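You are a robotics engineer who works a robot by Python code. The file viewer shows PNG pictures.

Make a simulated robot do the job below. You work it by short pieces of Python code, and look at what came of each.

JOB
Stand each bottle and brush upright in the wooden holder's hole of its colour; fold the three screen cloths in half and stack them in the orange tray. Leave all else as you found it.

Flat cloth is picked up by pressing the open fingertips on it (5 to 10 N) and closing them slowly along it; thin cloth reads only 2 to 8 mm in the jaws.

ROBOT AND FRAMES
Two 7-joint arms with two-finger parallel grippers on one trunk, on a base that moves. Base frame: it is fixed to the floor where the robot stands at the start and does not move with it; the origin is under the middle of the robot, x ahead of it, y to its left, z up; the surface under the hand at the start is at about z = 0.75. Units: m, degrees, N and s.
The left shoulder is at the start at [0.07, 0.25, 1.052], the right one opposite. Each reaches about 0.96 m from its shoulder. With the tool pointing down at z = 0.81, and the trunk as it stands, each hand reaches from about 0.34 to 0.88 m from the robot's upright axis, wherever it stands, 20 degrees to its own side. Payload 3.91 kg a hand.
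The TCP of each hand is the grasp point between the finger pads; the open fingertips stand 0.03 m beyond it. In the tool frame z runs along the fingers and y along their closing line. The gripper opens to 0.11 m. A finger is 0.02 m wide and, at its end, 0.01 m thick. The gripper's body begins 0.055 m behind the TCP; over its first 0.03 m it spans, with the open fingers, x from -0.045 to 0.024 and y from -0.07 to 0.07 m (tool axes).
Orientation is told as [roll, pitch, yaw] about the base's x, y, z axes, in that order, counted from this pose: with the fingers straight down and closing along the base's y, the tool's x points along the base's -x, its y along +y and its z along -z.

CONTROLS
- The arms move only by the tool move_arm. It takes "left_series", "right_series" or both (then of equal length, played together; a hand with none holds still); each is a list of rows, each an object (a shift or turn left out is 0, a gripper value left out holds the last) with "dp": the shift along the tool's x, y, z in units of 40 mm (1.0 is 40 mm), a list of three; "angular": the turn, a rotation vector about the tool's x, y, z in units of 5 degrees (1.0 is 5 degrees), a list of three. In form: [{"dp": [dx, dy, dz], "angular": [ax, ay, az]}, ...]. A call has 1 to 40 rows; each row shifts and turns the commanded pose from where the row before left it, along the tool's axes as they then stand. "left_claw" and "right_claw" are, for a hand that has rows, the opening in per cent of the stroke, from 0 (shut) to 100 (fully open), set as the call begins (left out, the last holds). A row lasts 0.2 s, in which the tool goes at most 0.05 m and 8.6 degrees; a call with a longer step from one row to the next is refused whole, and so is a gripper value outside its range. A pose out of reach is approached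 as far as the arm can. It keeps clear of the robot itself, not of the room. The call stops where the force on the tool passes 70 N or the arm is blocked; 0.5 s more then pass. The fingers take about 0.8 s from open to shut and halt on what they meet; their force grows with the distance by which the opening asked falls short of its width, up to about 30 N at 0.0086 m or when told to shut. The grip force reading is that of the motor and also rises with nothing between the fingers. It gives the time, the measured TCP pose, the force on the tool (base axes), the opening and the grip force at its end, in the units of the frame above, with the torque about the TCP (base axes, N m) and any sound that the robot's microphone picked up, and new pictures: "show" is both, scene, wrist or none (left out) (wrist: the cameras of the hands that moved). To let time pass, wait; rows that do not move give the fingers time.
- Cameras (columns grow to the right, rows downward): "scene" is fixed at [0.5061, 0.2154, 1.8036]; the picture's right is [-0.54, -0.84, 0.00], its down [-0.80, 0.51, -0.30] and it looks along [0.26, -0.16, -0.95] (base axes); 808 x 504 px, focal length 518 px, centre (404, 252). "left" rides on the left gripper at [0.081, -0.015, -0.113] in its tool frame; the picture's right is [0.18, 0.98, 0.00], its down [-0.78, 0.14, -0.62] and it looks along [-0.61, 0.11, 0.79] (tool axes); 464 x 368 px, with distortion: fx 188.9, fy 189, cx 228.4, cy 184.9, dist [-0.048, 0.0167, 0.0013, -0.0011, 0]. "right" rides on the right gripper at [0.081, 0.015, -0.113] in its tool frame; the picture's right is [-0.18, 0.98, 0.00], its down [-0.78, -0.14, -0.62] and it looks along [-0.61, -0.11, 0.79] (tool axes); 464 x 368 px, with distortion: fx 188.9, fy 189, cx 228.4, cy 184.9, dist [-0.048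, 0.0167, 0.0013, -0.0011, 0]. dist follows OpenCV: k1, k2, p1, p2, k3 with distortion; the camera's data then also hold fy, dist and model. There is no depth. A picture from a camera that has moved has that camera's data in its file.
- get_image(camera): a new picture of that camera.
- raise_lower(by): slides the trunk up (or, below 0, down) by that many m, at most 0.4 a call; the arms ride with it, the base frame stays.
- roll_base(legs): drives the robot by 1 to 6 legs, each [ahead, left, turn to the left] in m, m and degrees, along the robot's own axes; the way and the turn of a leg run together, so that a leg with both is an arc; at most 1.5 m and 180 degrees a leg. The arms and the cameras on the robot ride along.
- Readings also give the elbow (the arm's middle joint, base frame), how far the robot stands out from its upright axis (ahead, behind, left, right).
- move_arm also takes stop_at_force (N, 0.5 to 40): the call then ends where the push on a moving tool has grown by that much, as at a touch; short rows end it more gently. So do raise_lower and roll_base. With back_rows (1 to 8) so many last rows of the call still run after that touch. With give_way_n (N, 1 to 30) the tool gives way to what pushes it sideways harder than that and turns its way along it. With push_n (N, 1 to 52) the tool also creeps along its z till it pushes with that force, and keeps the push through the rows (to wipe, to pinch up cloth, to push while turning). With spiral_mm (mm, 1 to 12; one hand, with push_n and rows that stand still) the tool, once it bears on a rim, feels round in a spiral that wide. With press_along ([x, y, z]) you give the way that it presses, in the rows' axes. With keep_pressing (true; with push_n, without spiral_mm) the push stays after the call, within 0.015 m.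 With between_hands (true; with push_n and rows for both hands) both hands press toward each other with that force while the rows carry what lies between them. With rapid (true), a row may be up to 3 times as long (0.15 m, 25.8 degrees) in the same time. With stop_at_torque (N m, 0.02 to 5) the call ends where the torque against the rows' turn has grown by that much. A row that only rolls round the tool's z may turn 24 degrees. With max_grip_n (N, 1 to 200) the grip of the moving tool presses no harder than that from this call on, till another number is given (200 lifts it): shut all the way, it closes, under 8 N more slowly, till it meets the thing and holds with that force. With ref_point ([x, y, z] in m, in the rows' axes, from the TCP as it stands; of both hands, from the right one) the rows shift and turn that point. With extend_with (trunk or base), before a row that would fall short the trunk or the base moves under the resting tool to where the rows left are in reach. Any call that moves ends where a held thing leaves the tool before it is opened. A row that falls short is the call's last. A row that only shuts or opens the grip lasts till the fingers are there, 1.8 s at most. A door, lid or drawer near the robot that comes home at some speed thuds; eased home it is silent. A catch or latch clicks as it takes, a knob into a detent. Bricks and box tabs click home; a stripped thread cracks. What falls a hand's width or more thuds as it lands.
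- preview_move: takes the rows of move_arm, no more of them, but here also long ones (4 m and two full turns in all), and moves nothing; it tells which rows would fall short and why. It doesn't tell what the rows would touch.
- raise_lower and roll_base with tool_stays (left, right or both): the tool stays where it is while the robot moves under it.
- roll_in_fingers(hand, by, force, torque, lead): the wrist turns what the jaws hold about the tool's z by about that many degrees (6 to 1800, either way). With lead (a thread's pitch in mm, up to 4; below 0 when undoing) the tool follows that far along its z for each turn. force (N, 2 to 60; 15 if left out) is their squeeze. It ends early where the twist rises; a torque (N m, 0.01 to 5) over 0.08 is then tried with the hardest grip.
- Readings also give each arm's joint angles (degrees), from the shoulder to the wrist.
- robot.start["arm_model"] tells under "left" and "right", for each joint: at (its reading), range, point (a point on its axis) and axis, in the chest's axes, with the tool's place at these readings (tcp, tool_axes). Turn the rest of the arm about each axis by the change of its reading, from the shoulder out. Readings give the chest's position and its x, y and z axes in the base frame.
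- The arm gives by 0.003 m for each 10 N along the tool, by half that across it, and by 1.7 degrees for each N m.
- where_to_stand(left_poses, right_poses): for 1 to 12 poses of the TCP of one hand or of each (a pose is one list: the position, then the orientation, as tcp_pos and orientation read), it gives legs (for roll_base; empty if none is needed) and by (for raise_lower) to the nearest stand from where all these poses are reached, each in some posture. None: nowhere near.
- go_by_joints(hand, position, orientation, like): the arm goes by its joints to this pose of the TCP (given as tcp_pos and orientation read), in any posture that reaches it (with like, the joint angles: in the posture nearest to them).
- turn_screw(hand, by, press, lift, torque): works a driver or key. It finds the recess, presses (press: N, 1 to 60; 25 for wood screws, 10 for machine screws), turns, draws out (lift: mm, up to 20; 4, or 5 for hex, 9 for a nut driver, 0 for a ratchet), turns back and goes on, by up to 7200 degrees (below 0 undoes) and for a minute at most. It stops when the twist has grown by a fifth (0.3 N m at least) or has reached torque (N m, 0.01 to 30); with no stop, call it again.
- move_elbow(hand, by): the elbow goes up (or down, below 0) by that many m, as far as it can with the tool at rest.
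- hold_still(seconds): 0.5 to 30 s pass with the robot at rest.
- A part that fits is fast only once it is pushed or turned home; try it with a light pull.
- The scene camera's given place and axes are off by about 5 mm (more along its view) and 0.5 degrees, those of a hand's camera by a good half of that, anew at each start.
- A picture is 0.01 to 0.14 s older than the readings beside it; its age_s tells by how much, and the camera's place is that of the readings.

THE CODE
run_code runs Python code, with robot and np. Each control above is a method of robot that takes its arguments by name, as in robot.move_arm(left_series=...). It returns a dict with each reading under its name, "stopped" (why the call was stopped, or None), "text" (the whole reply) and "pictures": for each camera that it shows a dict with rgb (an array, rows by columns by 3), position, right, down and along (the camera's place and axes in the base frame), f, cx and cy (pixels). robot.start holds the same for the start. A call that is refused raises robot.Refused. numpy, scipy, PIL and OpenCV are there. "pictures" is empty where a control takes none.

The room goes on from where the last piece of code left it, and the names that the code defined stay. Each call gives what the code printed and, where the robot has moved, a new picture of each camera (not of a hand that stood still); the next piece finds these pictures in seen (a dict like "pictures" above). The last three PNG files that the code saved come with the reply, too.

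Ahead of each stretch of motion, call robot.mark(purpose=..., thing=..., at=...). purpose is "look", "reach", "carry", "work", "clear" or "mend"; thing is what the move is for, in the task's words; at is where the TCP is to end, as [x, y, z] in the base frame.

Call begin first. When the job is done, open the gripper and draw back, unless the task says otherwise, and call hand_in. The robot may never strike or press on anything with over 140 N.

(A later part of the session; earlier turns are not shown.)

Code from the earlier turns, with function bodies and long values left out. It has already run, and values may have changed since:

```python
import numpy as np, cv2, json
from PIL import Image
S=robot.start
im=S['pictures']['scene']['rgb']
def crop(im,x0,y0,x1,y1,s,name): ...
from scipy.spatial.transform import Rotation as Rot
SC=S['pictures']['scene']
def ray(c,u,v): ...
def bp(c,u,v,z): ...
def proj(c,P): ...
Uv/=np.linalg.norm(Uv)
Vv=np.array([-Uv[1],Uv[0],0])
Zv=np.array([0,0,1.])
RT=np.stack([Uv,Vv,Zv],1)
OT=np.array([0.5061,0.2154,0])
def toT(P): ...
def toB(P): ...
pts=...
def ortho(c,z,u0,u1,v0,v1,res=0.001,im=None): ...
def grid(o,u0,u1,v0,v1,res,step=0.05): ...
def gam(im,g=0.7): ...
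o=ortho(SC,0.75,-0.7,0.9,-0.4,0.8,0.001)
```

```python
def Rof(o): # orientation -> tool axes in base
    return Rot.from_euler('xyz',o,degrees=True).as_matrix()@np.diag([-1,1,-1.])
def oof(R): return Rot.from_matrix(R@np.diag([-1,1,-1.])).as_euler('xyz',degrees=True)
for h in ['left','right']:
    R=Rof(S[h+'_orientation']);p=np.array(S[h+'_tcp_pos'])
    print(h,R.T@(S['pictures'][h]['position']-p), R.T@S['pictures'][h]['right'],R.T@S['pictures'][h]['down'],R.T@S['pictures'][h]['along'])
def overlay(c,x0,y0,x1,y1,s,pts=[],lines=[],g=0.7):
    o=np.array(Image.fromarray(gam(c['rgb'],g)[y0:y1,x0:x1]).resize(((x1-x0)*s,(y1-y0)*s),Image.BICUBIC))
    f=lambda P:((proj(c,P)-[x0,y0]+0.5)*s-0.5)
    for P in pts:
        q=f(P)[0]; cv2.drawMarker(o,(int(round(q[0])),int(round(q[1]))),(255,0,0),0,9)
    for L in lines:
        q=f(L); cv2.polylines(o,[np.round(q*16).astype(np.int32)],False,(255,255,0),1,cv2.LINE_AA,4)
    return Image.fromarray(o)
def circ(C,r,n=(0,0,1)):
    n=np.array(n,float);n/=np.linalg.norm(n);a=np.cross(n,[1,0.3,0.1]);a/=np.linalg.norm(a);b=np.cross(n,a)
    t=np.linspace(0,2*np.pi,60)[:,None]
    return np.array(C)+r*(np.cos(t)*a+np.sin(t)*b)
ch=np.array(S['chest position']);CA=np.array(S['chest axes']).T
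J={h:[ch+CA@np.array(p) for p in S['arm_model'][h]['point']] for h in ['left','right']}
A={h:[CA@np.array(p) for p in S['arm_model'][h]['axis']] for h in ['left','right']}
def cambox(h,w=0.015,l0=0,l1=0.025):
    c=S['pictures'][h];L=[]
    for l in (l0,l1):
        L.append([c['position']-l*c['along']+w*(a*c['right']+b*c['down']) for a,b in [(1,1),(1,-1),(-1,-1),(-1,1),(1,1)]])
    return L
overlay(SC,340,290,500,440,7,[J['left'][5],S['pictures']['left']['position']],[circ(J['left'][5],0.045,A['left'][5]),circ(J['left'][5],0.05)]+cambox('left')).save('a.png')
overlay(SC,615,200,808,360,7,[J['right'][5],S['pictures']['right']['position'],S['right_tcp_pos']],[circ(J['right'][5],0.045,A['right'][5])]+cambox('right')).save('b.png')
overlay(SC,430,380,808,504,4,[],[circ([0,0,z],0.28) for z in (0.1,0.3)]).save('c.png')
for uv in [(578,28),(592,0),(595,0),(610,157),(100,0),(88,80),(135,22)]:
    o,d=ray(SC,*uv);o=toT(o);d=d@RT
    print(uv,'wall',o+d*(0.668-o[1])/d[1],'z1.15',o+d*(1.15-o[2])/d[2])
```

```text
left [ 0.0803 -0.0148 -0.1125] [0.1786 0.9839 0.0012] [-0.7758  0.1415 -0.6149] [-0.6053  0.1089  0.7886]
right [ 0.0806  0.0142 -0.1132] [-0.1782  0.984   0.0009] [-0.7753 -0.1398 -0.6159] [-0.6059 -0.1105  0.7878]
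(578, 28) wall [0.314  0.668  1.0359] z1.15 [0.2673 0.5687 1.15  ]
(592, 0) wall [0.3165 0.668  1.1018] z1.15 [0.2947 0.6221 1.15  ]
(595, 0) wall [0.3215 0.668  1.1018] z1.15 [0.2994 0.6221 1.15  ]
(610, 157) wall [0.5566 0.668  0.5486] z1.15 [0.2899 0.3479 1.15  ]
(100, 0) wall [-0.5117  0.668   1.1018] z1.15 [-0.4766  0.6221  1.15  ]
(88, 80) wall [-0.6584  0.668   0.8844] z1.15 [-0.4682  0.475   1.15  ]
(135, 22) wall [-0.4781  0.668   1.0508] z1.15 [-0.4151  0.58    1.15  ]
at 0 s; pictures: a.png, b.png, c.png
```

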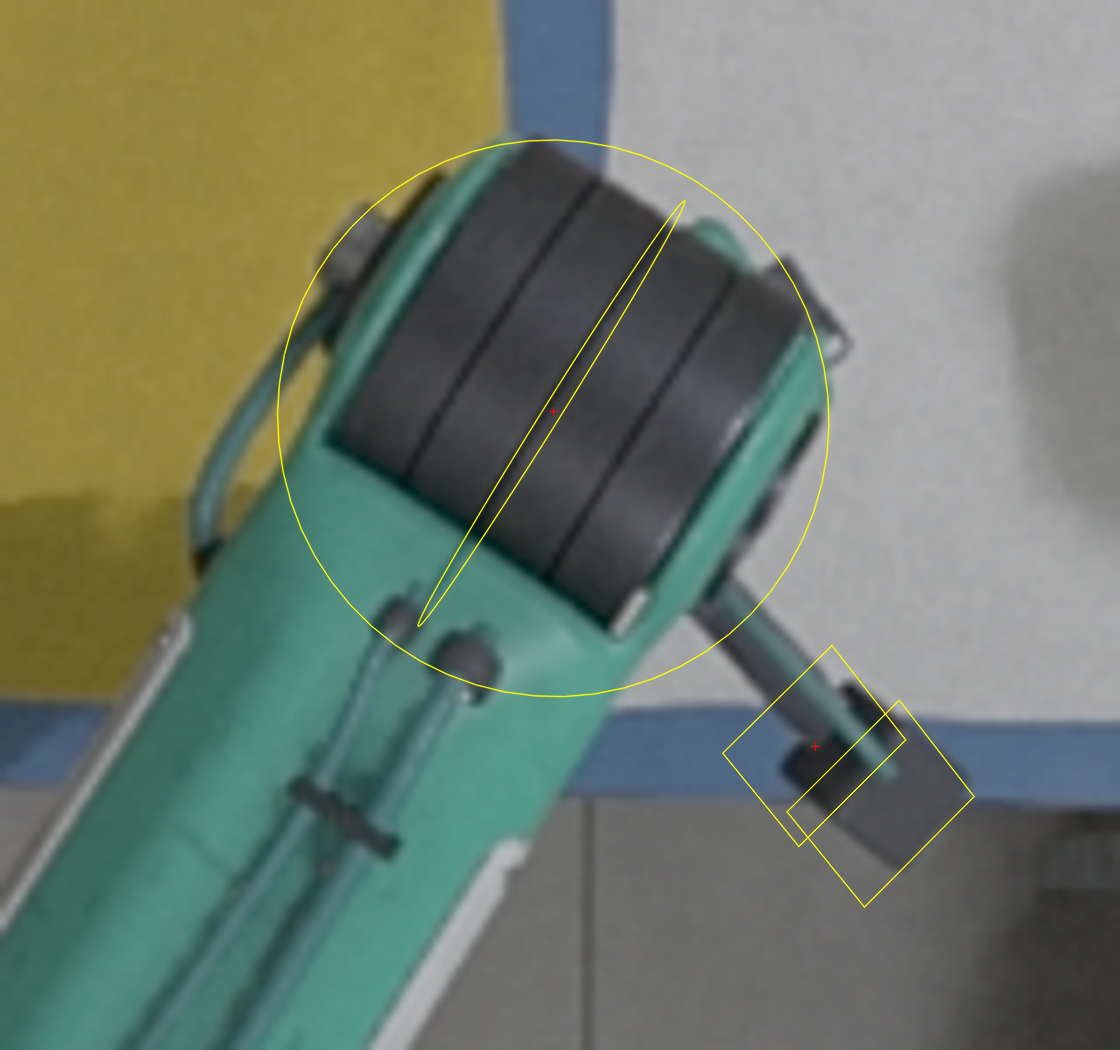

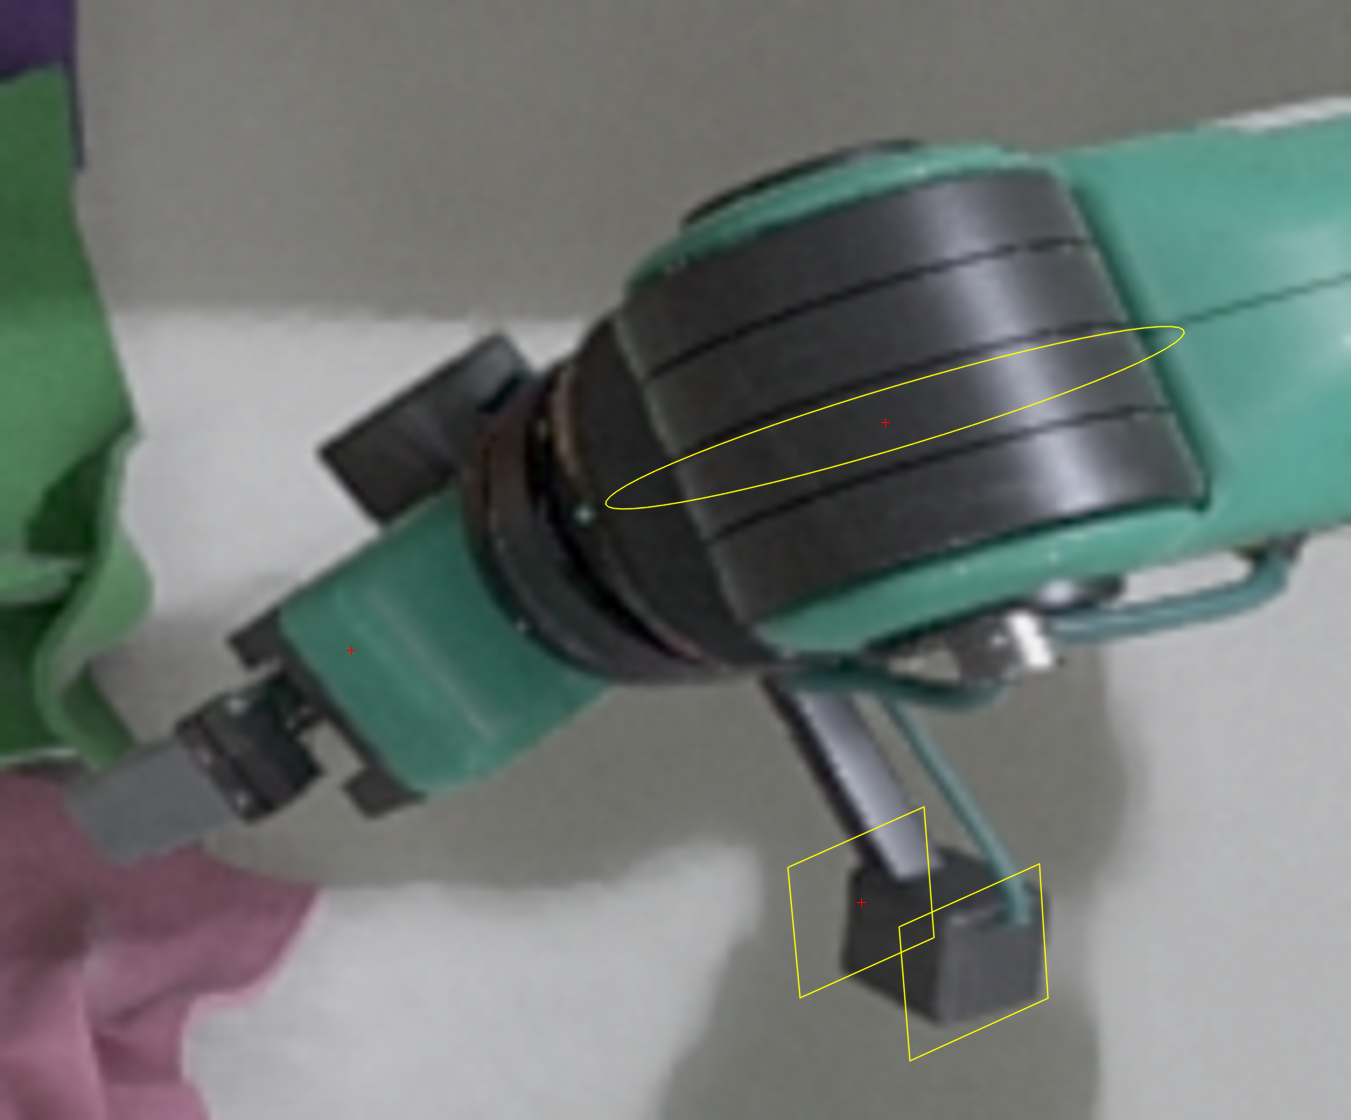

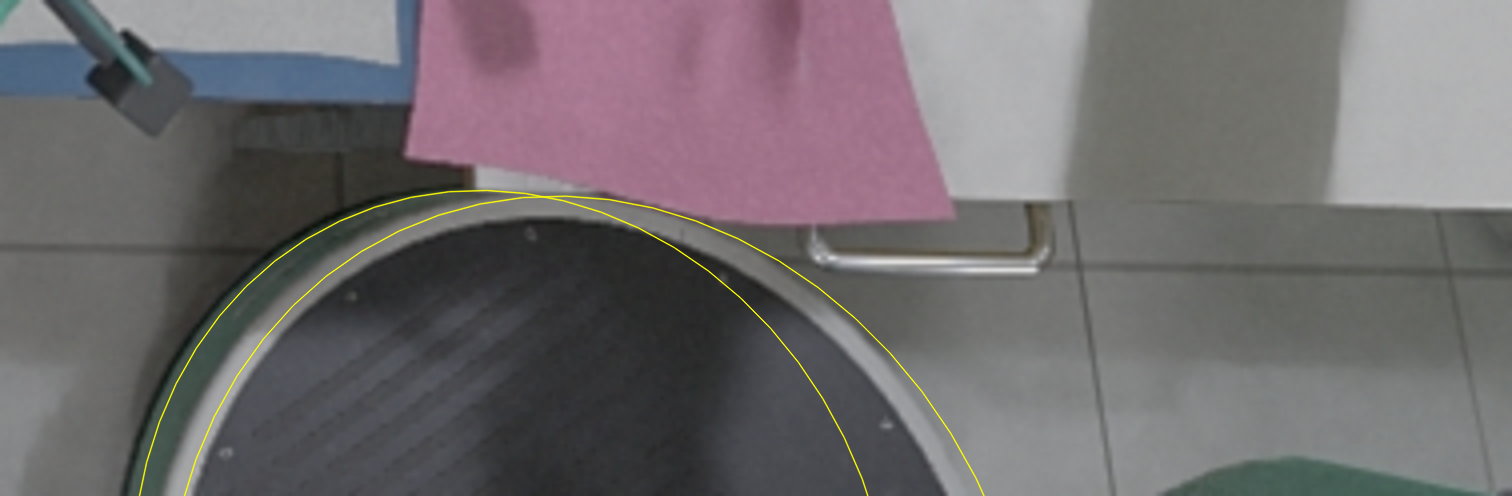

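```python
from scipy.optimize import least_squares
AM=S['arm_model']
def fk(h,q):
    m=AM[h];R=np.eye(3);t=np.zeros(3);P=[];Ax=[]
    for i in range(7):
        p=np.array(m['point'][i]);a=np.array(m['axis'][i]);a=a/np.linalg.norm(a)
        pw=R@p+t;aw=R@a;P.append(pw);Ax.append(aw)
        Ri=Rot.from_rotvec(aw*np.radians(q[i]-m['at'][i])).as_matrix()
        R=Ri@R;t=Ri@(t-pw)+pw
    return R@np.array(m['tcp'])+t, R@Rot.from_matrix(np.array(m['tool_axes']).T).as_matrix(),np.array(P),np.array(Ax)
def chestT(U,V,psi,z=1.0514): # psi: heading right of V, degrees. returns chest pose in table frame
    s,c=np.sin(np.radians(psi)),np.cos(np.radians(psi))
    R=np.array([[s,-c,0],[c,s,0],[0,0,1.]])
    return np.array([U,V,z])+R@[0.005,0,0],R
def toolT(yaw=0,lean=0,roll=0):
    # table frame. yaw: heading right of V; lean>0: fingers point away from robot (wrist toward robot); 90 = level
    s,c=np.sin(np.radians(yaw)),np.cos(np.radians(yaw))
    f=np.array([s,c,0]);l=np.array([-c,s,0])
    R=np.stack([-f,l,[0,0,-1.]],1)
    return R@Rot.from_rotvec([0,-np.radians(lean),0]).as_matrix()@Rot.from_rotvec([np.radians(roll),0,0]).as_matrix()
print(toolT(0,90))
def ikstep(h,q,p,R,it=30,qn=None):
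    q=np.array(q,float);rg=np.array(AM[h]['range'])
    for k in range(it):
        t,Rt,P,Ax=fk(h,q)
        e=np.r_[p-t,0.3*Rot.from_matrix(R@Rt.T).as_rotvec()]
        if np.linalg.norm(e)<2e-4:break
        Jm=np.vstack([np.cross(Ax,t-P).T,0.3*Ax.T])
        dq=Jm.T@np.linalg.solve(Jm@Jm.T+1e-4*np.eye(6),e)
        dq*=min(1,0.2/np.abs(dq).max())
        q=np.clip(q+np.degrees(dq),rg[:,0]+2,rg[:,1]-2)
    return q,np.linalg.norm(e)
def sim(h,q,C,poses,n=8):
    c,Rc=C;out=[]
    for p,R in poses:
        pc=Rc.T@(np.array(p)-c);Rr=Rc.T@R
        t,Rt,_,_=fk(h,q);rv=Rot.from_matrix(Rr@Rt.T).as_rotvec();em=0
        for s in np.linspace(0,1,n+1)[1:]:
            q,e=ikstep(h,q,t+(pc-t)*s,Rot.from_rotvec(rv*s).as_matrix()@Rt);em=max(em,e)
        P=fk(h,q)[2]@Rc.T+c
        fa=P[5]-P[3]
        out.append((q.copy(),em,P[3],np.degrees(np.arctan2(fa[0],fa[1]))))
    return out
poses={'yellow':([0.233,0.615,0.85],toolT(10,25)),'redhole':([-0.397,0.427,0.85],toolT(0,25)),'whitehole':([-0.105,0.423,0.85],toolT(0,25)),
'pinkbr':([0.063,0.60,0.782],toolT(2,0)),'up':([-0.1,0.45,0.96],toolT(0,30)),'pinkhole':([-0.31,0.345,0.87],toolT(0,90)),'up2':([-0.3,0.4,0.96],toolT(0,30)),'tealbr':([-0.38,0.59,0.782],toolT(0,0)),'up3':([-0.3,0.45,0.96],toolT(0,30)),'brownhole':([-0.137,0.345,0.87],toolT(0,90))}
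for st in [(0.08,-0.28,35),(0.05,-0.28,45),(0.1,-0.28,30),(0.05,-0.28,35,0.98)]:
    print(st)
    for k,o in zip(poses,sim('left',AM['left']['at'],chestT(*st),poses.values())): print('  ',k,np.round(o[0]),round(o[1],4),o[2],round(o[3]))
```

```text
[[ 0. -1.  0.]
 [-0.  0.  1.]
 [-1.  0. -0.]]
(0.08, -0.28, 35)
   yellow [ 88.  38. -92.  60.  71. -71.  52.] 0.0 [-0.083   0.3221  1.0419] 55
   redhole [ 89. 119. -94. 100.  82. -61.  18.] 0.0001 [-0.4796 -0.0132  1.0535] 13
   whitehole [ 87.  94. -92. 120.  65. -74.  65.] 0.0 [-0.417   0.1449  1.0513] 58
   pinkbr [ 84.  49. -92.  56.  91. -82.  40.] 0.0001 [-0.1658  0.3128  1.0224] 39
   up [ 99.  91. -88. 117.  69. -85.  59.] 0.0 [-0.4067  0.1594  1.0542] 57
   pinkhole [ 113.  145. -126.  128.  -40.  -24.  101.] 0.0236 [-0.4477 -0.1741  0.9132] 23
   up2 [ -7. 145. -60. 116.  34.  14. 119.] 0.093 [-0.257   0.1002  1.3661] -14
   tealbr [-64. 126. -26.  41.   7.  62. 154.] 0.0254 [-0.2339  0.2838  1.1354] -25
   up3 [ -6. 145. -54. 107.  -1.  15. 153.] 0.0249 [-0.2585  0.0964  1.3674] -10
   brownhole [  2. 103. -56. 140. -36. -92. 133.] 0.0002 [-0.4015  0.1538  1.1293] 90
(0.05, -0.28, 45)
   yellow [ 88.  51. -92.  68.  70. -72.  56.] 0.0 [-0.099   0.3471  1.0443] 59
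   redhole [ 89. 132. -94. 103.  82. -61.  18.] 0.0001 [-0.4755 -0.0141  1.0543] 12
   whitehole [ 87. 107. -93. 124.  65. -74.  66.] 0.0 [-0.421   0.1521  1.0557] 59
   pinkbr [ 84.  64. -94.  65.  92. -81.  44.] 0.0 [-0.1861  0.332   1.0309] 43
   up [ 99. 104. -85. 121.  69. -88.  60.] 0.0 [-0.4098  0.1696  1.0412] 59
   pinkhole [  84.  145. -125.  130.  -61.  -46.  137.] 0.033 [-0.4732 -0.1057  1.0732] 32
   up2 [  7. 145. -73. 120.   5.  11. 143.] 0.0872 [-0.2747  0.0962  1.3666] -5
   tealbr [-46. 116. -39.  50.  -2.  58. 156.] 0.0001 [-0.2467  0.2955  1.1533] -24
   up3 [  4. 145. -69. 111.  -1.  14. 151.] 0.0393 [-0.2602  0.1101  1.3685] -9
   brownhole [ 25. 108. -86. 142. -38. -98. 137.] 0.0161 [-0.3809  0.1901  1.1467] 97
(0.1, -0.28, 30)
   yellow [ 88.  31. -92.  56.  72. -70.  49.] 0.0 [-0.0717  0.3069  1.0407] 52
   redhole [ 89. 112. -94.  97.  83. -61.  17.] 0.0001 [-0.474  -0.0145  1.0534] 12
   whitehole [ 87.  88. -92. 117.  66. -74.  63.] 0.0 [-0.4105  0.1348  1.0496] 56
   pinkbr [ 84.  43. -92.  51.  90. -83.  36.] 0.0001 [-0.1495  0.3     1.019 ] 35
   up [ 99.  86. -88. 114.  70. -84.  58.] 0.0001 [-0.4007  0.1482  1.0605] 55
   pinkhole [ 119.  143. -129.  126.  -33.  -22.   93.] 0.0001 [-0.4322 -0.1944  0.8873] 19
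   up2 [ 24. 131. -48. 113. 104. -35.  31.] 0.0001 [-0.3974 -0.0146  1.285 ] 17
   tealbr [-64. 120.   9.  35. 153. -68. -16.] 0.0814 [-0.2819  0.2456  1.1248] -16
   up3 [  2. 137. -43. 104. 129. -24.  15.] 0.0001 [-0.3262  0.0506  1.3342] 5
   brownhole [-38. 119. -23. 138. 151.  99. -32.] 0.0323 [-0.3255  0.1942  1.1865] 102
(0.05, -0.28, 35, 0.98)
   yellow [ 94.  33. -91.  56.  73. -76.  49.] 0.0 [-0.0817  0.3203  1.0029] 54
   redhole [ 98. 117. -88. 103.  79. -77.  21.] 0.0001 [-0.5067 -0.0012  0.9565] 18
   whitehole [ 96.  90. -90. 120.  71. -85.  65.] 0.0 [-0.4297  0.1687  0.9829] 62
   pinkbr [ 90.  47. -92.  55.  91. -89.  41.] 0.0001 [-0.1766  0.3174  0.9804] 40
   up [108.  85. -86. 113.  73. -95.  60.] 0.0 [-0.4087  0.1928  0.9993] 62
   pinkhole [ 115.  145. -117.  136.  -11.  -30.   76.] 0.0076 [-0.4765 -0.17    0.836 ] 27
   up2 [ 49. 126. -48. 115.  96. -62.  36.] 0.0001 [-0.4777 -0.0199  1.1385] 29
   tealbr [  48.   74.  -26.   48.   66. -100.    1.] 0.0001 [-0.369   0.2239  0.915 ] -2
   up3 [ 36. 124. -41. 107. 100. -57.  34.] 0.0001 [-0.458   0.0217  1.1603] 25
   brownhole [ 53. 103. -85. 142. -26. -84. 114.] 0.047 [-0.47    0.1002  1.0265] 75
at 0 s; pictures: none, as the robot has not moved
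```

```python
def rows_between(p0,R0,wps,step=0.04,ang=7.0,ease=True):
    """wps: list of (p,R) in base. straight segments. returns rows"""
    rows=[];p=np.array(p0,float);R=R0.copy()
    for (p1,R1) in wps:
        rv=Rot.from_matrix(R.T@R1).as_rotvec();d=np.array(p1)-p
        n=max(1,int(np.ceil(max(np.linalg.norm(d)/step,np.degrees(np.linalg.norm(rv))/ang))))
        for i in range(n):
            rows.append({'dp':list(R.T@d/n/0.04),'angular':list(np.degrees(rv)/n/5)})
            R=R@Rot.from_rotvec(rv/n).as_matrix()
        p=np.array(p1,float)
    return rows
def virt(st,p,R):
    c,Rc=chestT(*st); return ch+CA@(Rc.T@(np.array(p)-c)), CA@Rc.T@R
poses={'yellow':([0.233,0.615,0.85],toolT(20,30)),'redhole':([-0.397,0.427,0.85],toolT(0,30)),'up0':([-0.1,0.45,0.92],toolT(0,20)),
'pinkbr':([0.063,0.60,0.782],toolT(2,0)),'up':([-0.1,0.45,0.96],toolT(0,30)),'pinkhole':([-0.31,0.345,0.87],toolT(-10,90)),'up2':([-0.3,0.4,0.96],toolT(0,30)),'tealbr':([-0.38,0.59,0.782],toolT(0,0)),'up3':([-0.3,0.45,0.96],toolT(0,30)),'orangehole':([-0.37,0.345,0.87],toolT(-15,90)),'brownhole':([-0.137,0.345,0.87],toolT(0,90))}
st=(-0.02,-0.275,32)
rows=rows_between(S['left_tcp_pos'],Rof(S['left_orientation']),[virt(st,*v) for v in list(poses.values())[:8]],step=9,ang=900)
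r=robot.preview_move(left_series=rows);print(r['text'])
r=robot.where_to_stand(left_poses=[list(toB(p))+list(oof(RT@R)) for p,R in poses.values()]);print(r['text'])
for k,o in zip(poses,sim('left',AM['left']['at'],chestT(*st),poses.values())): print('  ',k,np.round(o[0]),round(o[1],4),o[2],round(o[3]))
o=ortho(S['pictures']['left'],0.0,-1.3,0.9,-1.0,0.3,0.002);o2=ortho(SC,0.0,-1.3,0.9,-1.0,0.3,0.002)
Image.fromarray(np.vstack([grid(gam(o),-1.3,0.9,-1,0.3,0.002,0.2),grid(gam(o2),-1.3,0.9,-1,0.3,0.002,0.2)])).save('a.png')
```

```text
every row is in reach
solution.py:74: UserWarning: Gimbal lock detected. Setting third angle to zero since it is not possible to uniquely determine all angles.
legs: [[0.375, 0.375, 0.0], [0.0, 0.0, -90.0]]
by: 0.1
   yellow [ 87.  21. -91.  45.  70. -64.  42.] 0.0001 [-0.0973  0.306   1.0342] 54
   redhole [ 88. 111. -95. 112.  69. -60.  39.] 0.0001 [-0.5835  0.0141  1.0531] 30
   up0 [ 93.  72. -87. 109.  74. -88.  69.] 0.0 [-0.4373  0.2364  1.0612] 66
   pinkbr [ 83.  31. -89.  42.  88. -84.  41.] 0.0 [-0.1714  0.3155  1.0103] 39
   up [ 98.  73. -88. 114.  68. -89.  72.] 0.0 [-0.4448  0.2301  1.0715] 70
   pinkhole [  75.  105. -119.  138.  -36.  -84.  120.] 0.0001 [-0.5729  0.0491  1.0645] 70
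   up2 [ 77. 105. -67. 122.  75. -77.  52.] 0.0001 [-0.5699  0.0552  1.079 ] 47
   tealbr [ 70.  73. -75.  55.  87. -84.  13.] 0.0001 [-0.4457  0.2274  1.0118] 10
   up3 [ 77.  99. -67. 114.  74. -78.  48.] 0.0 [-0.555   0.0918  1.0696] 44
   orangehole [  77.  113. -120.  136.  -36.  -79.  122.] 0.0001 [-0.5862  0.0001  1.0719] 59
   brownhole [  80.   77. -121.  140.  -29. -101.  113.] 0.0 [-0.4693  0.2082  1.0248] 99
at 0 s; pictures: scene, a.png
```

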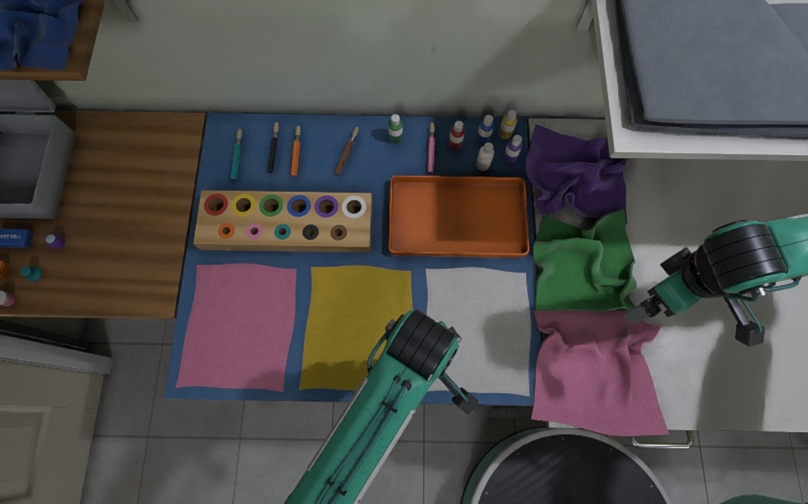

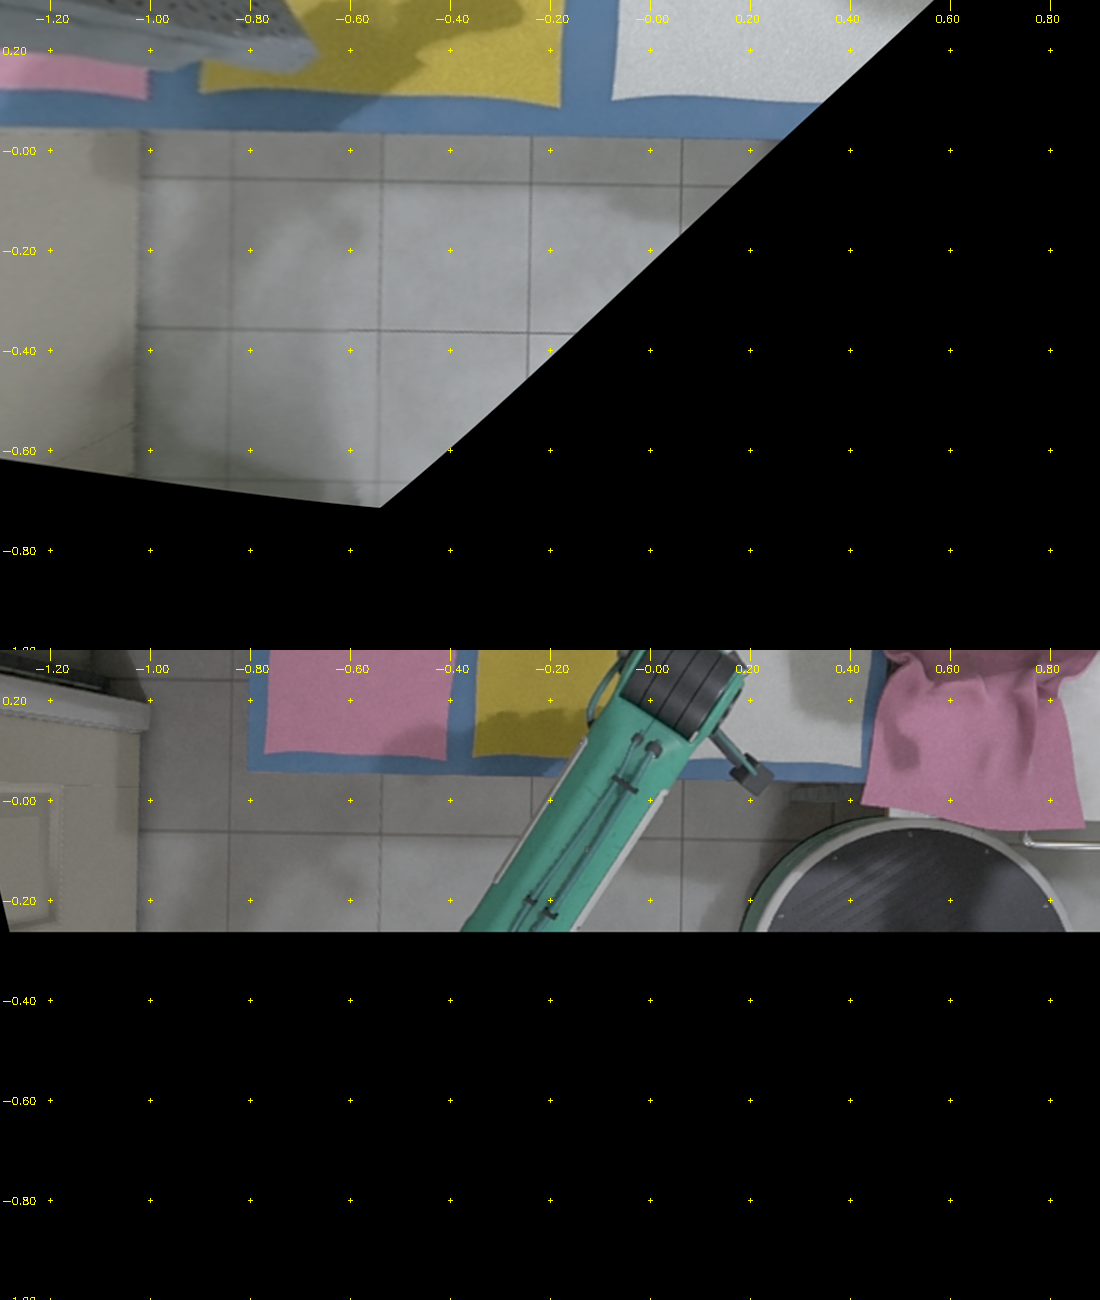

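```python
robot.mark(purpose='reach',thing='bottles',at=[float(x) for x in toB([0.15,0.29,0.948])])
r=robot.roll_base(legs=[[0.036,0.498,-64]]);print(r['text']);last=r
print(toT(list(r['robot x, y, heading'][:2])+[0]),toT(r['left_tcp_pos']),toT(r['right_tcp_pos']))
```

```text
time_s: 3.5
left_tcp_pos: [0.675, -0.0506, 0.9482]
left_orientation: [0.0, -0.2, -62.4]
left_wrist_force: [0.0, -0.2, -0.2]
left_moment: [0.04, 0.0, 0.0]
left_gripper_width: 0.1098
left_grasp_force: 0.1
left_joint angles: [97.1, 38.1, -86.1, 102.7, 97.0, -96.6, 65.4]
left_elbow: [0.8831, 0.2561, 1.094]
right_tcp_pos: [0.2719, -0.1154, 1.005]
right_orientation: [-0.3, 0.2, -62.4]
right_wrist_force: [0.1, 0.2, -0.1]
right_moment: [-0.03, 0.01, 0.0]
right_gripper_width: 0.1098
right_grasp_force: 0.0
right_joint angles: [110.8, 55.4, -89.2, 124.1, -70.2, 98.4, -110.2]
right_elbow: [-0.0929, -0.1399, 1.1379]
trunk travel left (down, up): [-0.487, 0.453]
robot x, y, heading: [0.2725, 0.3856, -62.5]
stands out: [0.62, 0.29, 0.55, 0.64]
chest position: [0.2758, 0.3814, 1.0517]
chest axes: [[0.4598, -0.888, -0.0038], [0.888, 0.4598, 0.0002], [0.0016, -0.0034, 1.0]]
cut short: leg 1
[-0.0184 -0.2884  0.    ] [0.134  0.2852 0.9482] [ 0.4048 -0.0204  1.005 ]
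at 4 s; pictures: scene, right, left
```

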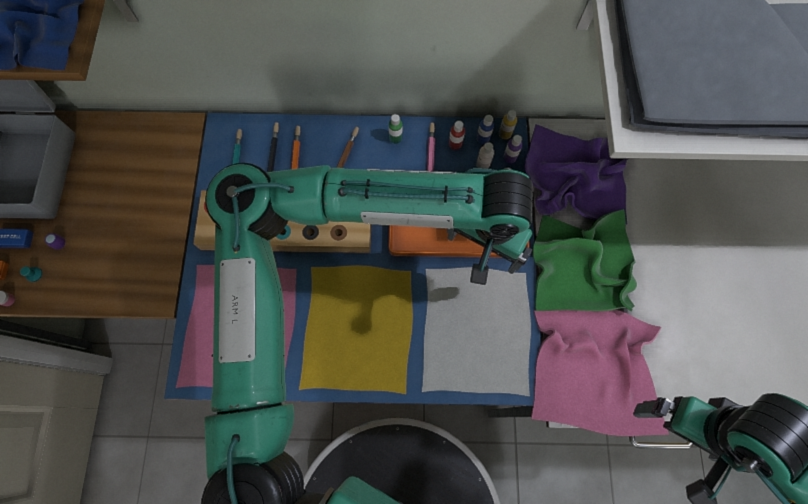

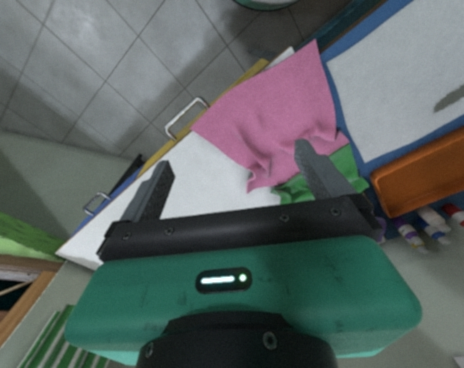

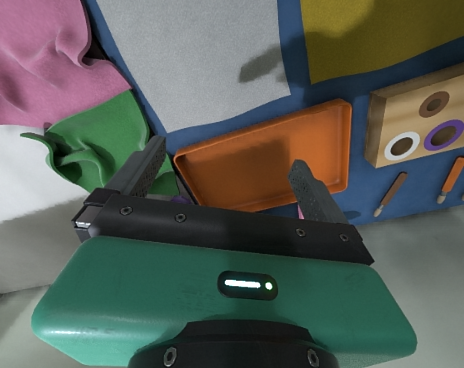

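```python
print(last['stopped'])
import warnings;warnings.filterwarnings('ignore')
def tri(obs):
    Aa=np.zeros((3,3));b=np.zeros(3);rs=[]
    for c,u,v in obs:
        o,d=ray(c,u,v);M=np.eye(3)-np.outer(d,d);Aa+=M;b+=M@o;rs.append((o,M))
    P=np.linalg.solve(Aa,b)
    return toT(P),[round(float(np.linalg.norm(M@(P-o))),4) for o,M in rs]
ims=[robot.get_image(camera='scene')['pictures']['scene'] for i in range(6)]
SC1=dict(ims[0]);SC1['rgb']=np.mean([i['rgb'] for i in ims],0).astype(np.uint8)
L1=seen['left'];R1=seen['right'];L0=S['pictures']['left']
def zoom(c,x0,y0,x1,y1,s,g=0.7,pts=[],lines=[],tick=10):
    o=np.array(overlay(c,x0,y0,x1,y1,s,pts,lines,g))
    for x in range((x0//tick+1)*tick,x1,tick):
        X=int((x-x0+0.5)*s);cv2.line(o,(X,0),(X,8),(0,255,255),1);cv2.putText(o,str(x),(X-12,20),0,0.4,(0,255,255),1)
    for y in range((y0//tick+1)*tick,y1,tick):
        Y=int((y-y0+0.5)*s);cv2.line(o,(0,Y),(8,Y),(0,255,255),1);cv2.putText(o,str(y),(10,Y+4),0,0.4,(0,255,255),1)
    return Image.fromarray(o)
zoom(SC1,380,100,540,180,10,0.55).save('a.png')
zoom(L1,330,60,464,230,7,0.8).save('b.png')
zoom(L0,0,170,100,270,10,0.7).save('c.png')
```

```text
None
at 4 s; pictures: a.png, b.png, c.png
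```

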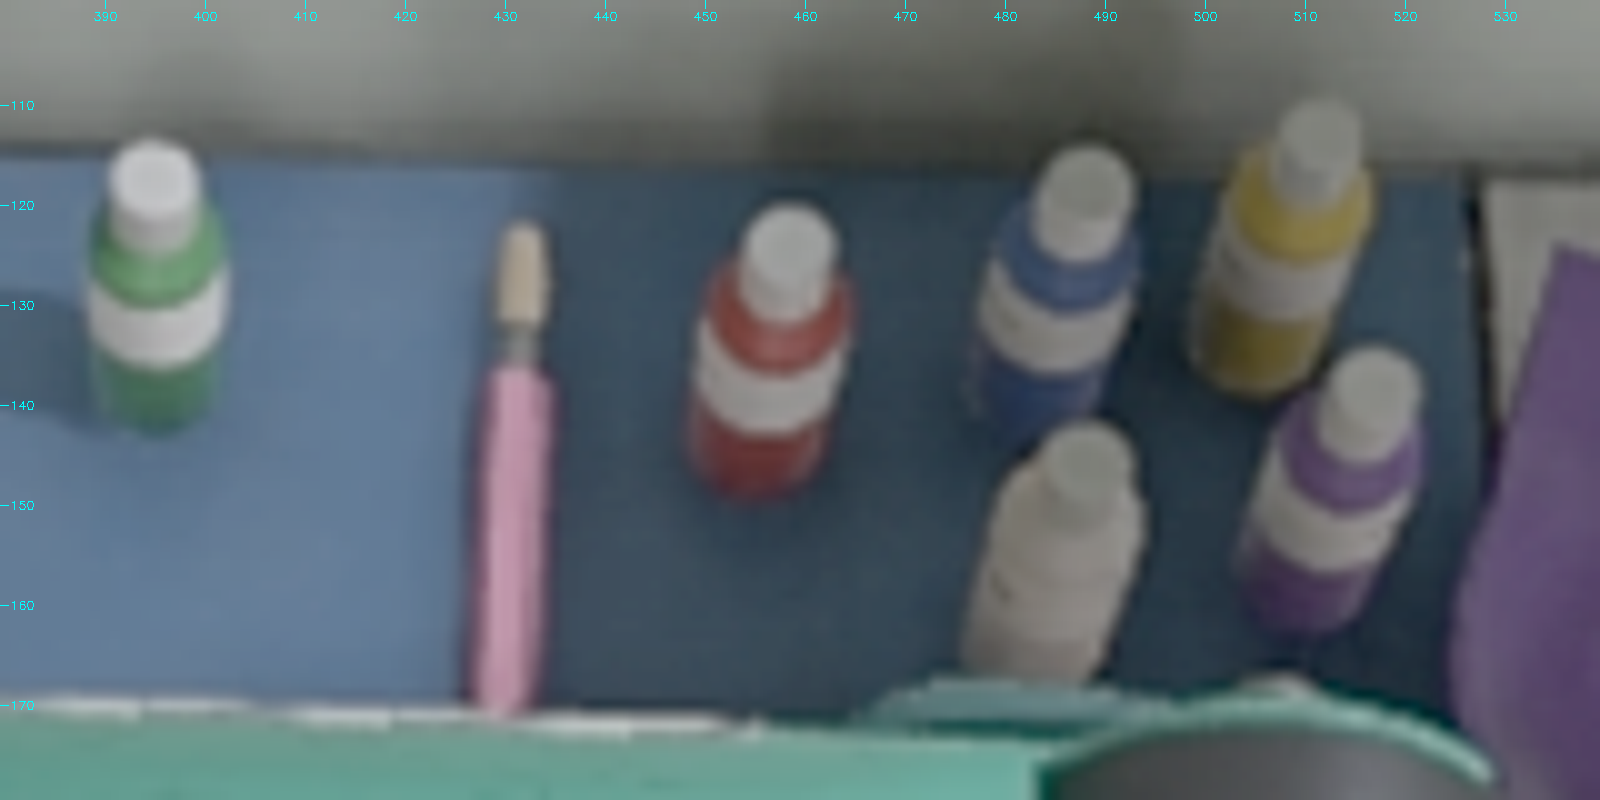

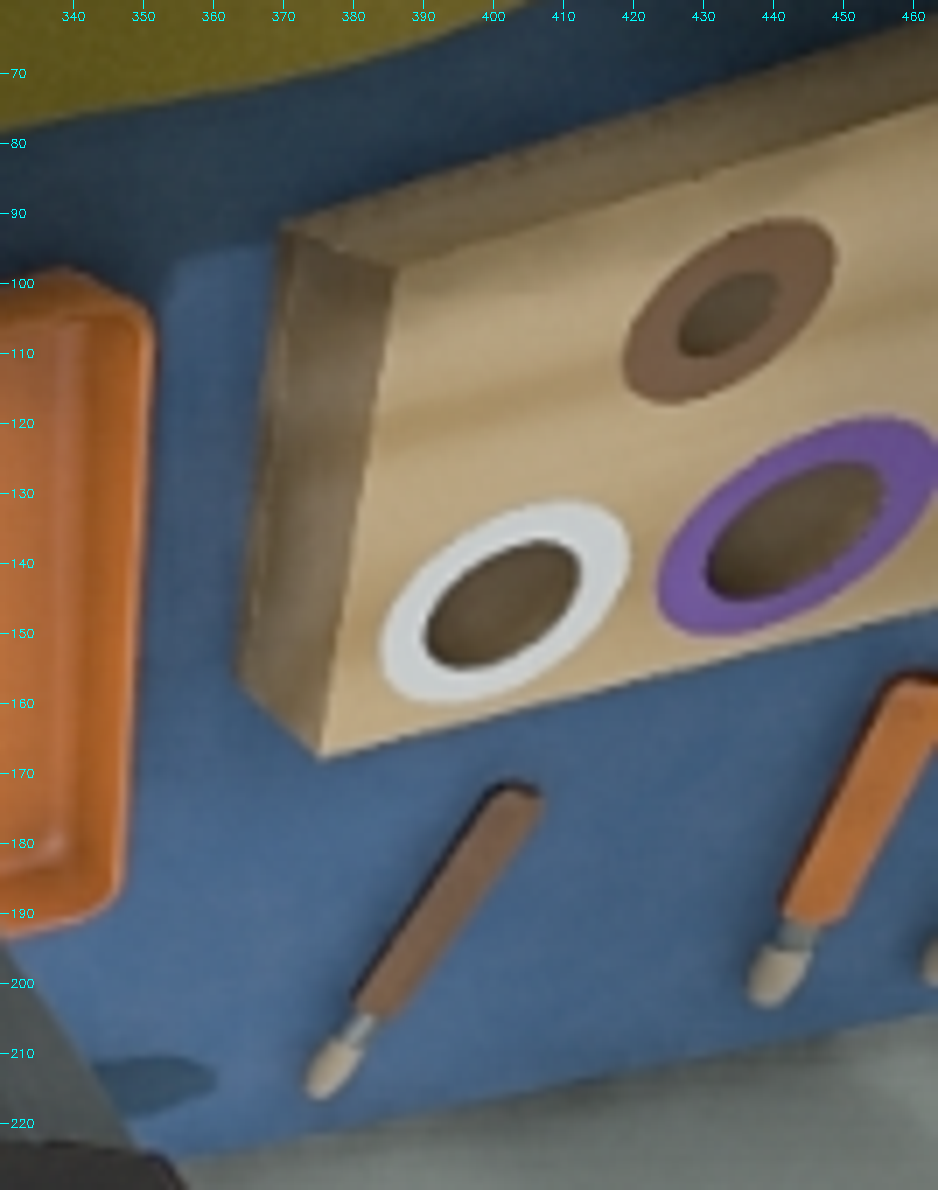

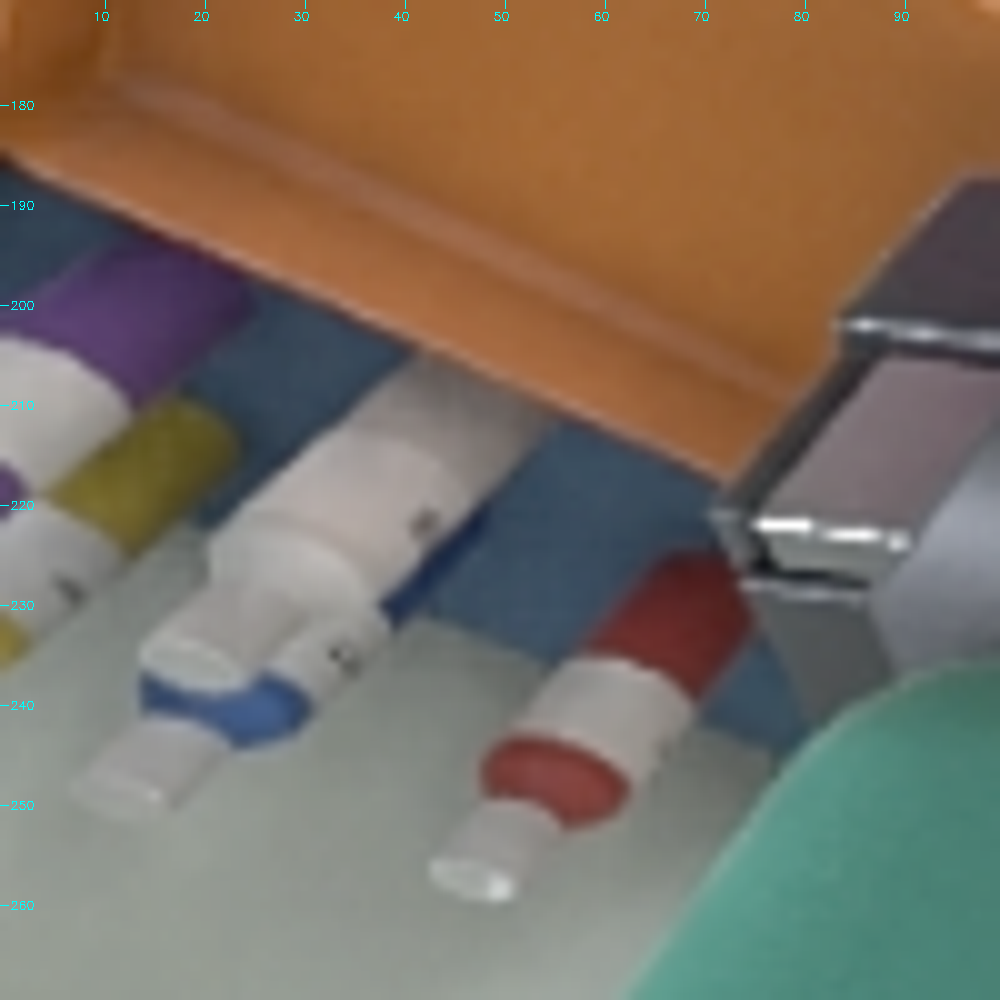

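```python
caps={'green':(394.9,117.5),'red':(458.4,123.8),'blue':(488,118),'yellow':(511.5,113.2),'purple':(516.6,138.2),'white':(488.2,145.7)}
print('red',tri([(SC,*caps['red']),(L0,46.7,257.2)]))
print('white',tri([(SC,*caps['white']),(L0,18.7,235.8)]))
print('blue',tri([(SC,*caps['blue']),(L0,11.5,248.8)]))
print('holder top FR',tri([(SC,369.6,246.5),(L1,386.2,97.7)]))
print('holder top BR',tri([(SC,371.5,192.5),(L1,375.3,168)]))
print('holder bot FR',tri([(SC,369.3,251.7),(L1,370,91.5)]))
print('white cloth BL',tri([(SC,425.7,268.7),(L1,289.5,94.7)]))
def ringfit(c,z,center,r_in,r_out,res=0.0002,show=False):
    # fit inner / outer edges of a colour ring on plane z (table frame)
    C=np.array(center[:2],float);out=[]
    im=c['rgb'].astype(np.float32)
    for r0 in (r_in,r_out):
        Cc=C.copy();rr=r0
        for it in range(4):
            th=np.linspace(0,2*np.pi,72,endpoint=False);rs=rr+np.arange(-0.004,0.004,res)
            P=np.stack([Cc[0]+np.outer(np.cos(th),rs),Cc[1]+np.outer(np.sin(th),rs),np.full((72,len(rs)),z)],-1)
            px=proj(c,toB(P.reshape(-1,3))).astype(np.float32)
            pr=cv2.remap(im,px[:,0].reshape(72,-1),px[:,1].reshape(72,-1),cv2.INTER_CUBIC,borderMode=cv2.BORDER_REPLICATE)
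            a=pr[:,:4].mean(1);b=pr[:,-4:].mean(1);d=b-a;con=np.linalg.norm(d,axis=1)
            t=np.clip(((pr-a[:,None])*d[:,None]).sum(-1)/(con**2+1e-6)[:,None],0,1)
            e=rs[-1]+res/2-t.sum(1)*res
            X=Cc+np.stack([np.cos(th),np.sin(th)],1)*e[:,None];ok=con>12
            if ok.sum()<10: break
            f=least_squares(lambda p:np.linalg.norm(X[ok]-p[:2],axis=1)-p[2],[*Cc,rr],loss='cauchy',f_scale=0.0003)
            Cc=f.x[:2];rr=f.x[2]
        out.append(np.r_[Cc,rr,np.median(np.abs(f.fun))])
    return np.array(out)
hp={'red':(215.7,204.2),'yellow':(243.3,204.5),'green':(270.8,205),'blue':(298.5,205.5),'purple':(326,206),'white':(353.7,206.5),
'b_orange':(226,230.3),'b_pink':(254,230.7),'b_teal':(282.2,231.2),'b_black':(310.3,231.6),'b_brown':(338.3,232.1)}
for k,uv in hp.items():
    b=k.startswith('b_');print(k,ringfit(SC,0.793,toT(bp(SC,*uv,0.793)),0.008 if b else 0.016,0.018 if b else 0.026).ravel())
for k,uv in {'white':(401.5,146),'b_brown':(433.5,104.3)}.items():
    b=k.startswith('b_');print(k,ringfit(L1,0.793,toT(bp(L1,*uv,0.793)),0.008 if b else 0.016,0.018 if b else 0.026).ravel())
for k,uv in caps.items(): print(k,toT(bp(SC,*uv,0.84)))
for k,uv in {'green':(395,143),'red':(455,149.5),'yellow':(505,139),'purple':(509.5,162.8)}.items(): print(k,'foot front',toT(bp(SC,*uv,0.75)))
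```

```text
red (array([0.1139, 0.5951, 0.8338]), [0.0022, 0.0022])
white (array([0.1747, 0.5432, 0.8333]), [0.0025, 0.0025])
blue (array([0.1781, 0.6097, 0.8334]), [0.002, 0.002])
holder top FR (array([-0.07  ,  0.3318,  0.8   ]), [0.0011, 0.0011])
holder top BR (array([-0.0689,  0.4504,  0.7998]), [0.0004, 0.0004])
holder bot FR (array([-0.0734,  0.334 ,  0.7584]), [0.0013, 0.0013])
white cloth BL (array([0.0452, 0.2942, 0.7714]), [0.0025, 0.0025])
red [-0.3982  0.4276  0.0159  0.0002 -0.3981  0.4273  0.0252  0.0001]
yellow [-0.3399  0.4265  0.0158  0.0001 -0.3397  0.4267  0.0253  0.0001]
green [-0.2815  0.4256  0.0159  0.0001 -0.2813  0.4253  0.0252  0.0001]
blue [-0.223   0.4243  0.0157  0.0001 -0.2228  0.4243  0.025   0.0001]
purple [-0.1647  0.4232  0.0158  0.0001 -0.1646  0.4231  0.0253  0.0001]
white [-0.1065  0.4221  0.0156  0.0001 -0.1063  0.422   0.0257  0.0001]
b_orange [-0.3702  0.3686  0.0079  0.0001 -0.3698  0.3686  0.0174  0.0001]
b_pink [-0.3117  0.3677  0.0079  0.0001 -0.3116  0.3676  0.0177  0.0001]
b_teal [-0.2533  0.3667  0.0076  0.0001 -0.2531  0.3664  0.017   0.0001]
b_black [-0.1951  0.3649  0.0082  0.0002 -0.1948  0.3655  0.017   0.0001]
b_brown [-0.1364  0.3646  0.0079  0.0001 -0.1364  0.3644  0.0173  0.0002]
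white [-0.1087  0.4249  0.016   0.0001 -0.1087  0.4249  0.0253  0.0001]
b_brown [-0.1384  0.3679  0.0084  0.0001 -0.1382  0.3678  0.0174  0.0001]
green [-0.0194  0.6066  0.84  ]
red [0.1154 0.5913 0.84  ]
blue [0.1788 0.6054 0.84  ]
yellow [0.2296 0.6171 0.84  ]
purple [0.2365 0.5569 0.84  ]
white [0.176  0.5392 0.84  ]
green foot front [-0.0206  0.5965  0.75  ]
red foot front [0.1162 0.5799 0.75  ]
yellow foot front [0.2318 0.6068 0.75  ]
purple foot front [0.2384 0.5462 0.75  ]
at 4 s; pictures: none, as the robot has not moved
```

```python
from scipy.spatial.transform import Slerp
def pose(h,r=None):
    r=r or last
    return toT(r[h+'_tcp_pos']),RT.T@Rof(r[h+'_orientation'])
def dense(wps,rad=0.05):
    # rounded polyline through poses; returns dense positions, rotations
    P=[np.array(w[0],float) for w in wps];Rs=Rot.from_matrix([w[1] for w in wps]);n=len(P)
    L=[max(np.linalg.norm(P[i+1]-P[i]),0.33*(Rs[i].inv()*Rs[i+1]).magnitude(),1e-6) for i in range(n-1)]
    def at(i,s): return P[i]+(P[i+1]-P[i])*s,Rs[i]*Rot.from_rotvec((Rs[i].inv()*Rs[i+1]).as_rotvec()*s)
    def mix(a,b,s): return a[0]+(b[0]-a[0])*s,a[1]*Rot.from_rotvec((a[1].inv()*b[1]).as_rotvec()*s)
    rr=[0]+[min(wps[i][2] if len(wps[i])>2 else rad,L[i-1]/2,L[i]/2) for i in range(1,n-1)]+[0]
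    out=[]
    for i in range(n-1):
        s0=rr[i]/L[i];s1=1-rr[i+1]/L[i]
        for s in np.linspace(s0,s1,max(2,int(L[i]*(s1-s0)/0.004)+2)): out.append(at(i,s))
        if i<n-2 and rr[i+1]>0:
            a=at(i,s1);b=(P[i+1],Rs[i+1]);c=at(i+1,rr[i+1]/L[i+1])
            for s in np.linspace(0,1,14)[1:-1]: out.append(mix(mix(a,b,s),mix(b,c,s),s))
    return np.array([o[0] for o in out]),Rot.concatenate([o[1] for o in out])
def arclen(P,Rs):
    d=np.maximum(np.linalg.norm(np.diff(P,axis=0),axis=1),0.33*(Rs[:-1].inv()*Rs[1:]).magnitude())+1e-9
    return np.r_[0,np.cumsum(d)]
def profile(L,v,a):
    ts=np.linspace(0,L,400);vv=np.minimum(v,np.minimum(np.sqrt(2*a*ts+(a/2)**2),np.sqrt(2*a*(L-ts)+(a/2)**2)))
    T=np.r_[0,np.cumsum(np.diff(ts)/((vv[1:]+vv[:-1])/2))];return ts,T
def sample(wps,v=0.042,a=0.014,rad=0.05,n=None):
    P,Rs=dense(wps,rad);s=arclen(P,Rs);ts,T=profile(s[-1],v,a)
    n=n or max(1,int(np.ceil(T[-1])));ss=np.clip(np.interp(np.linspace(0,T[-1],n+1),T,ts),0,s[-1])
    return np.stack([np.interp(ss,s,P[:,k]) for k in range(3)],1),Slerp(s,Rs)(ss).as_matrix()
def torows(P,Rm):
    return [{'dp':[float(x) for x in Rm[i].T@(P[i+1]-P[i])/0.04],'angular':[float(x) for x in np.degrees(Rot.from_matrix(Rm[i].T@Rm[i+1]).as_rotvec())/5]} for i in range(len(P)-1)]
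ZR={'dp':[0,0,0],'angular':[0,0,0]}
def rep(r,hs=('left',)):
    for h in hs:
        p,R=pose(h,r);print(h,'t',r['time_s'],'p',p,'z',R[:,2],'F',np.array(r[h+'_wrist_force'])@RT,'M',np.array(r[h+'_moment'])@RT,'w',r[h+'_gripper_width'],'g',r[h+'_grasp_force'],'q',r[h+'_joint angles'],'elb',toT(r[h+'_elbow']))
    if r['stopped']: print('STOPPED',r['stopped'])
    std=('time_s','left_','right_','trunk travel','robot x','stands out','chest ')
    for l in r['text'].split('\n'):
        if l.strip() and (not l.startswith(std) or 'mean' in l): print('  >>',l)
def go(h,wps,claw=None,v=0.042,a=0.014,rad=0.05,hold=0,check=True,quiet=False,**kw):
    global last
    P,Rm=sample([pose(h)]+list(wps),v,a,rad);rows=torows(P,Rm)+[ZR]*hold
    assert len(rows)<=40,len(rows)
    if check:
        t=robot.preview_move(**{h+'_series':rows})['text']
        if 'every row is in reach' not in t: raise RuntimeError(t)
    if claw is not None: kw[h+'_claw']=float(np.clip(claw/0.11*100,0,100))
    last=robot.move_arm(**{h+'_series':rows},**kw)
    if not quiet or last['stopped']: rep(last,(h,))
    return last
def grip(h,w,n=1,**kw):
    global last
    last=robot.move_arm(**{h+'_series':[ZR]*n,h+'_claw':float(np.clip(w/0.11*100,0,100))},**kw);rep(last,(h,));return last
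def mark(pu,th,p): robot.mark(purpose=pu,thing=th,at=[round(float(x),4) for x in toB(p)])
def snap(cam,n=4):
    ims=[robot.get_image(camera=cam)['pictures'][cam] for i in range(n)]
    c=dict(ims[-1]);c['rgb']=np.mean([i['rgb'] for i in ims],0).round().astype(np.uint8);return c
BOT={'green':[-0.020,0.610],'red':[0.115,0.594],'blue':[0.179,0.609],'yellow':[0.231,0.620],'purple':[0.238,0.560],'white':[0.176,0.542]}
Rb=toolT(22,30)
def bgrasp(xy,R,z=0.811): return np.array([xy[0],xy[1],z])-0.022*R[:,2]
pg=bgrasp(BOT['white'],Rb)
mark('reach','white bottle',pg)
go('left',[(pg-0.055*Rb[:,2]+[0,0,0.005],Rb)],claw=0.05)
L2=snap('left');P2=pose('left')
zoom(L2,80,0,380,240,5,0.7,[toB(v+[0.834]) for v in BOT.values()]+[toB(v+[0.752]) for v in BOT.values()],tick=20).save('a.png')
```

```text
left t 6.3 p [0.1623 0.505  0.884 ] z [ 0.1837  0.4667 -0.8651] F [ 0.1849  0.8281 -0.1   ] M [-0.1051  0.0162 -0.01  ] w 0.0502 g 0.0 q [90.8, 37.1, -91.4, 82.1, 65.4, -71.8, 57.5] elb [-0.2279  0.2996  1.056 ]
  >> left joints allow a turn about the tool's z of: [230.0, -120.0]
at 6 s; pictures: scene, left, a.png
```

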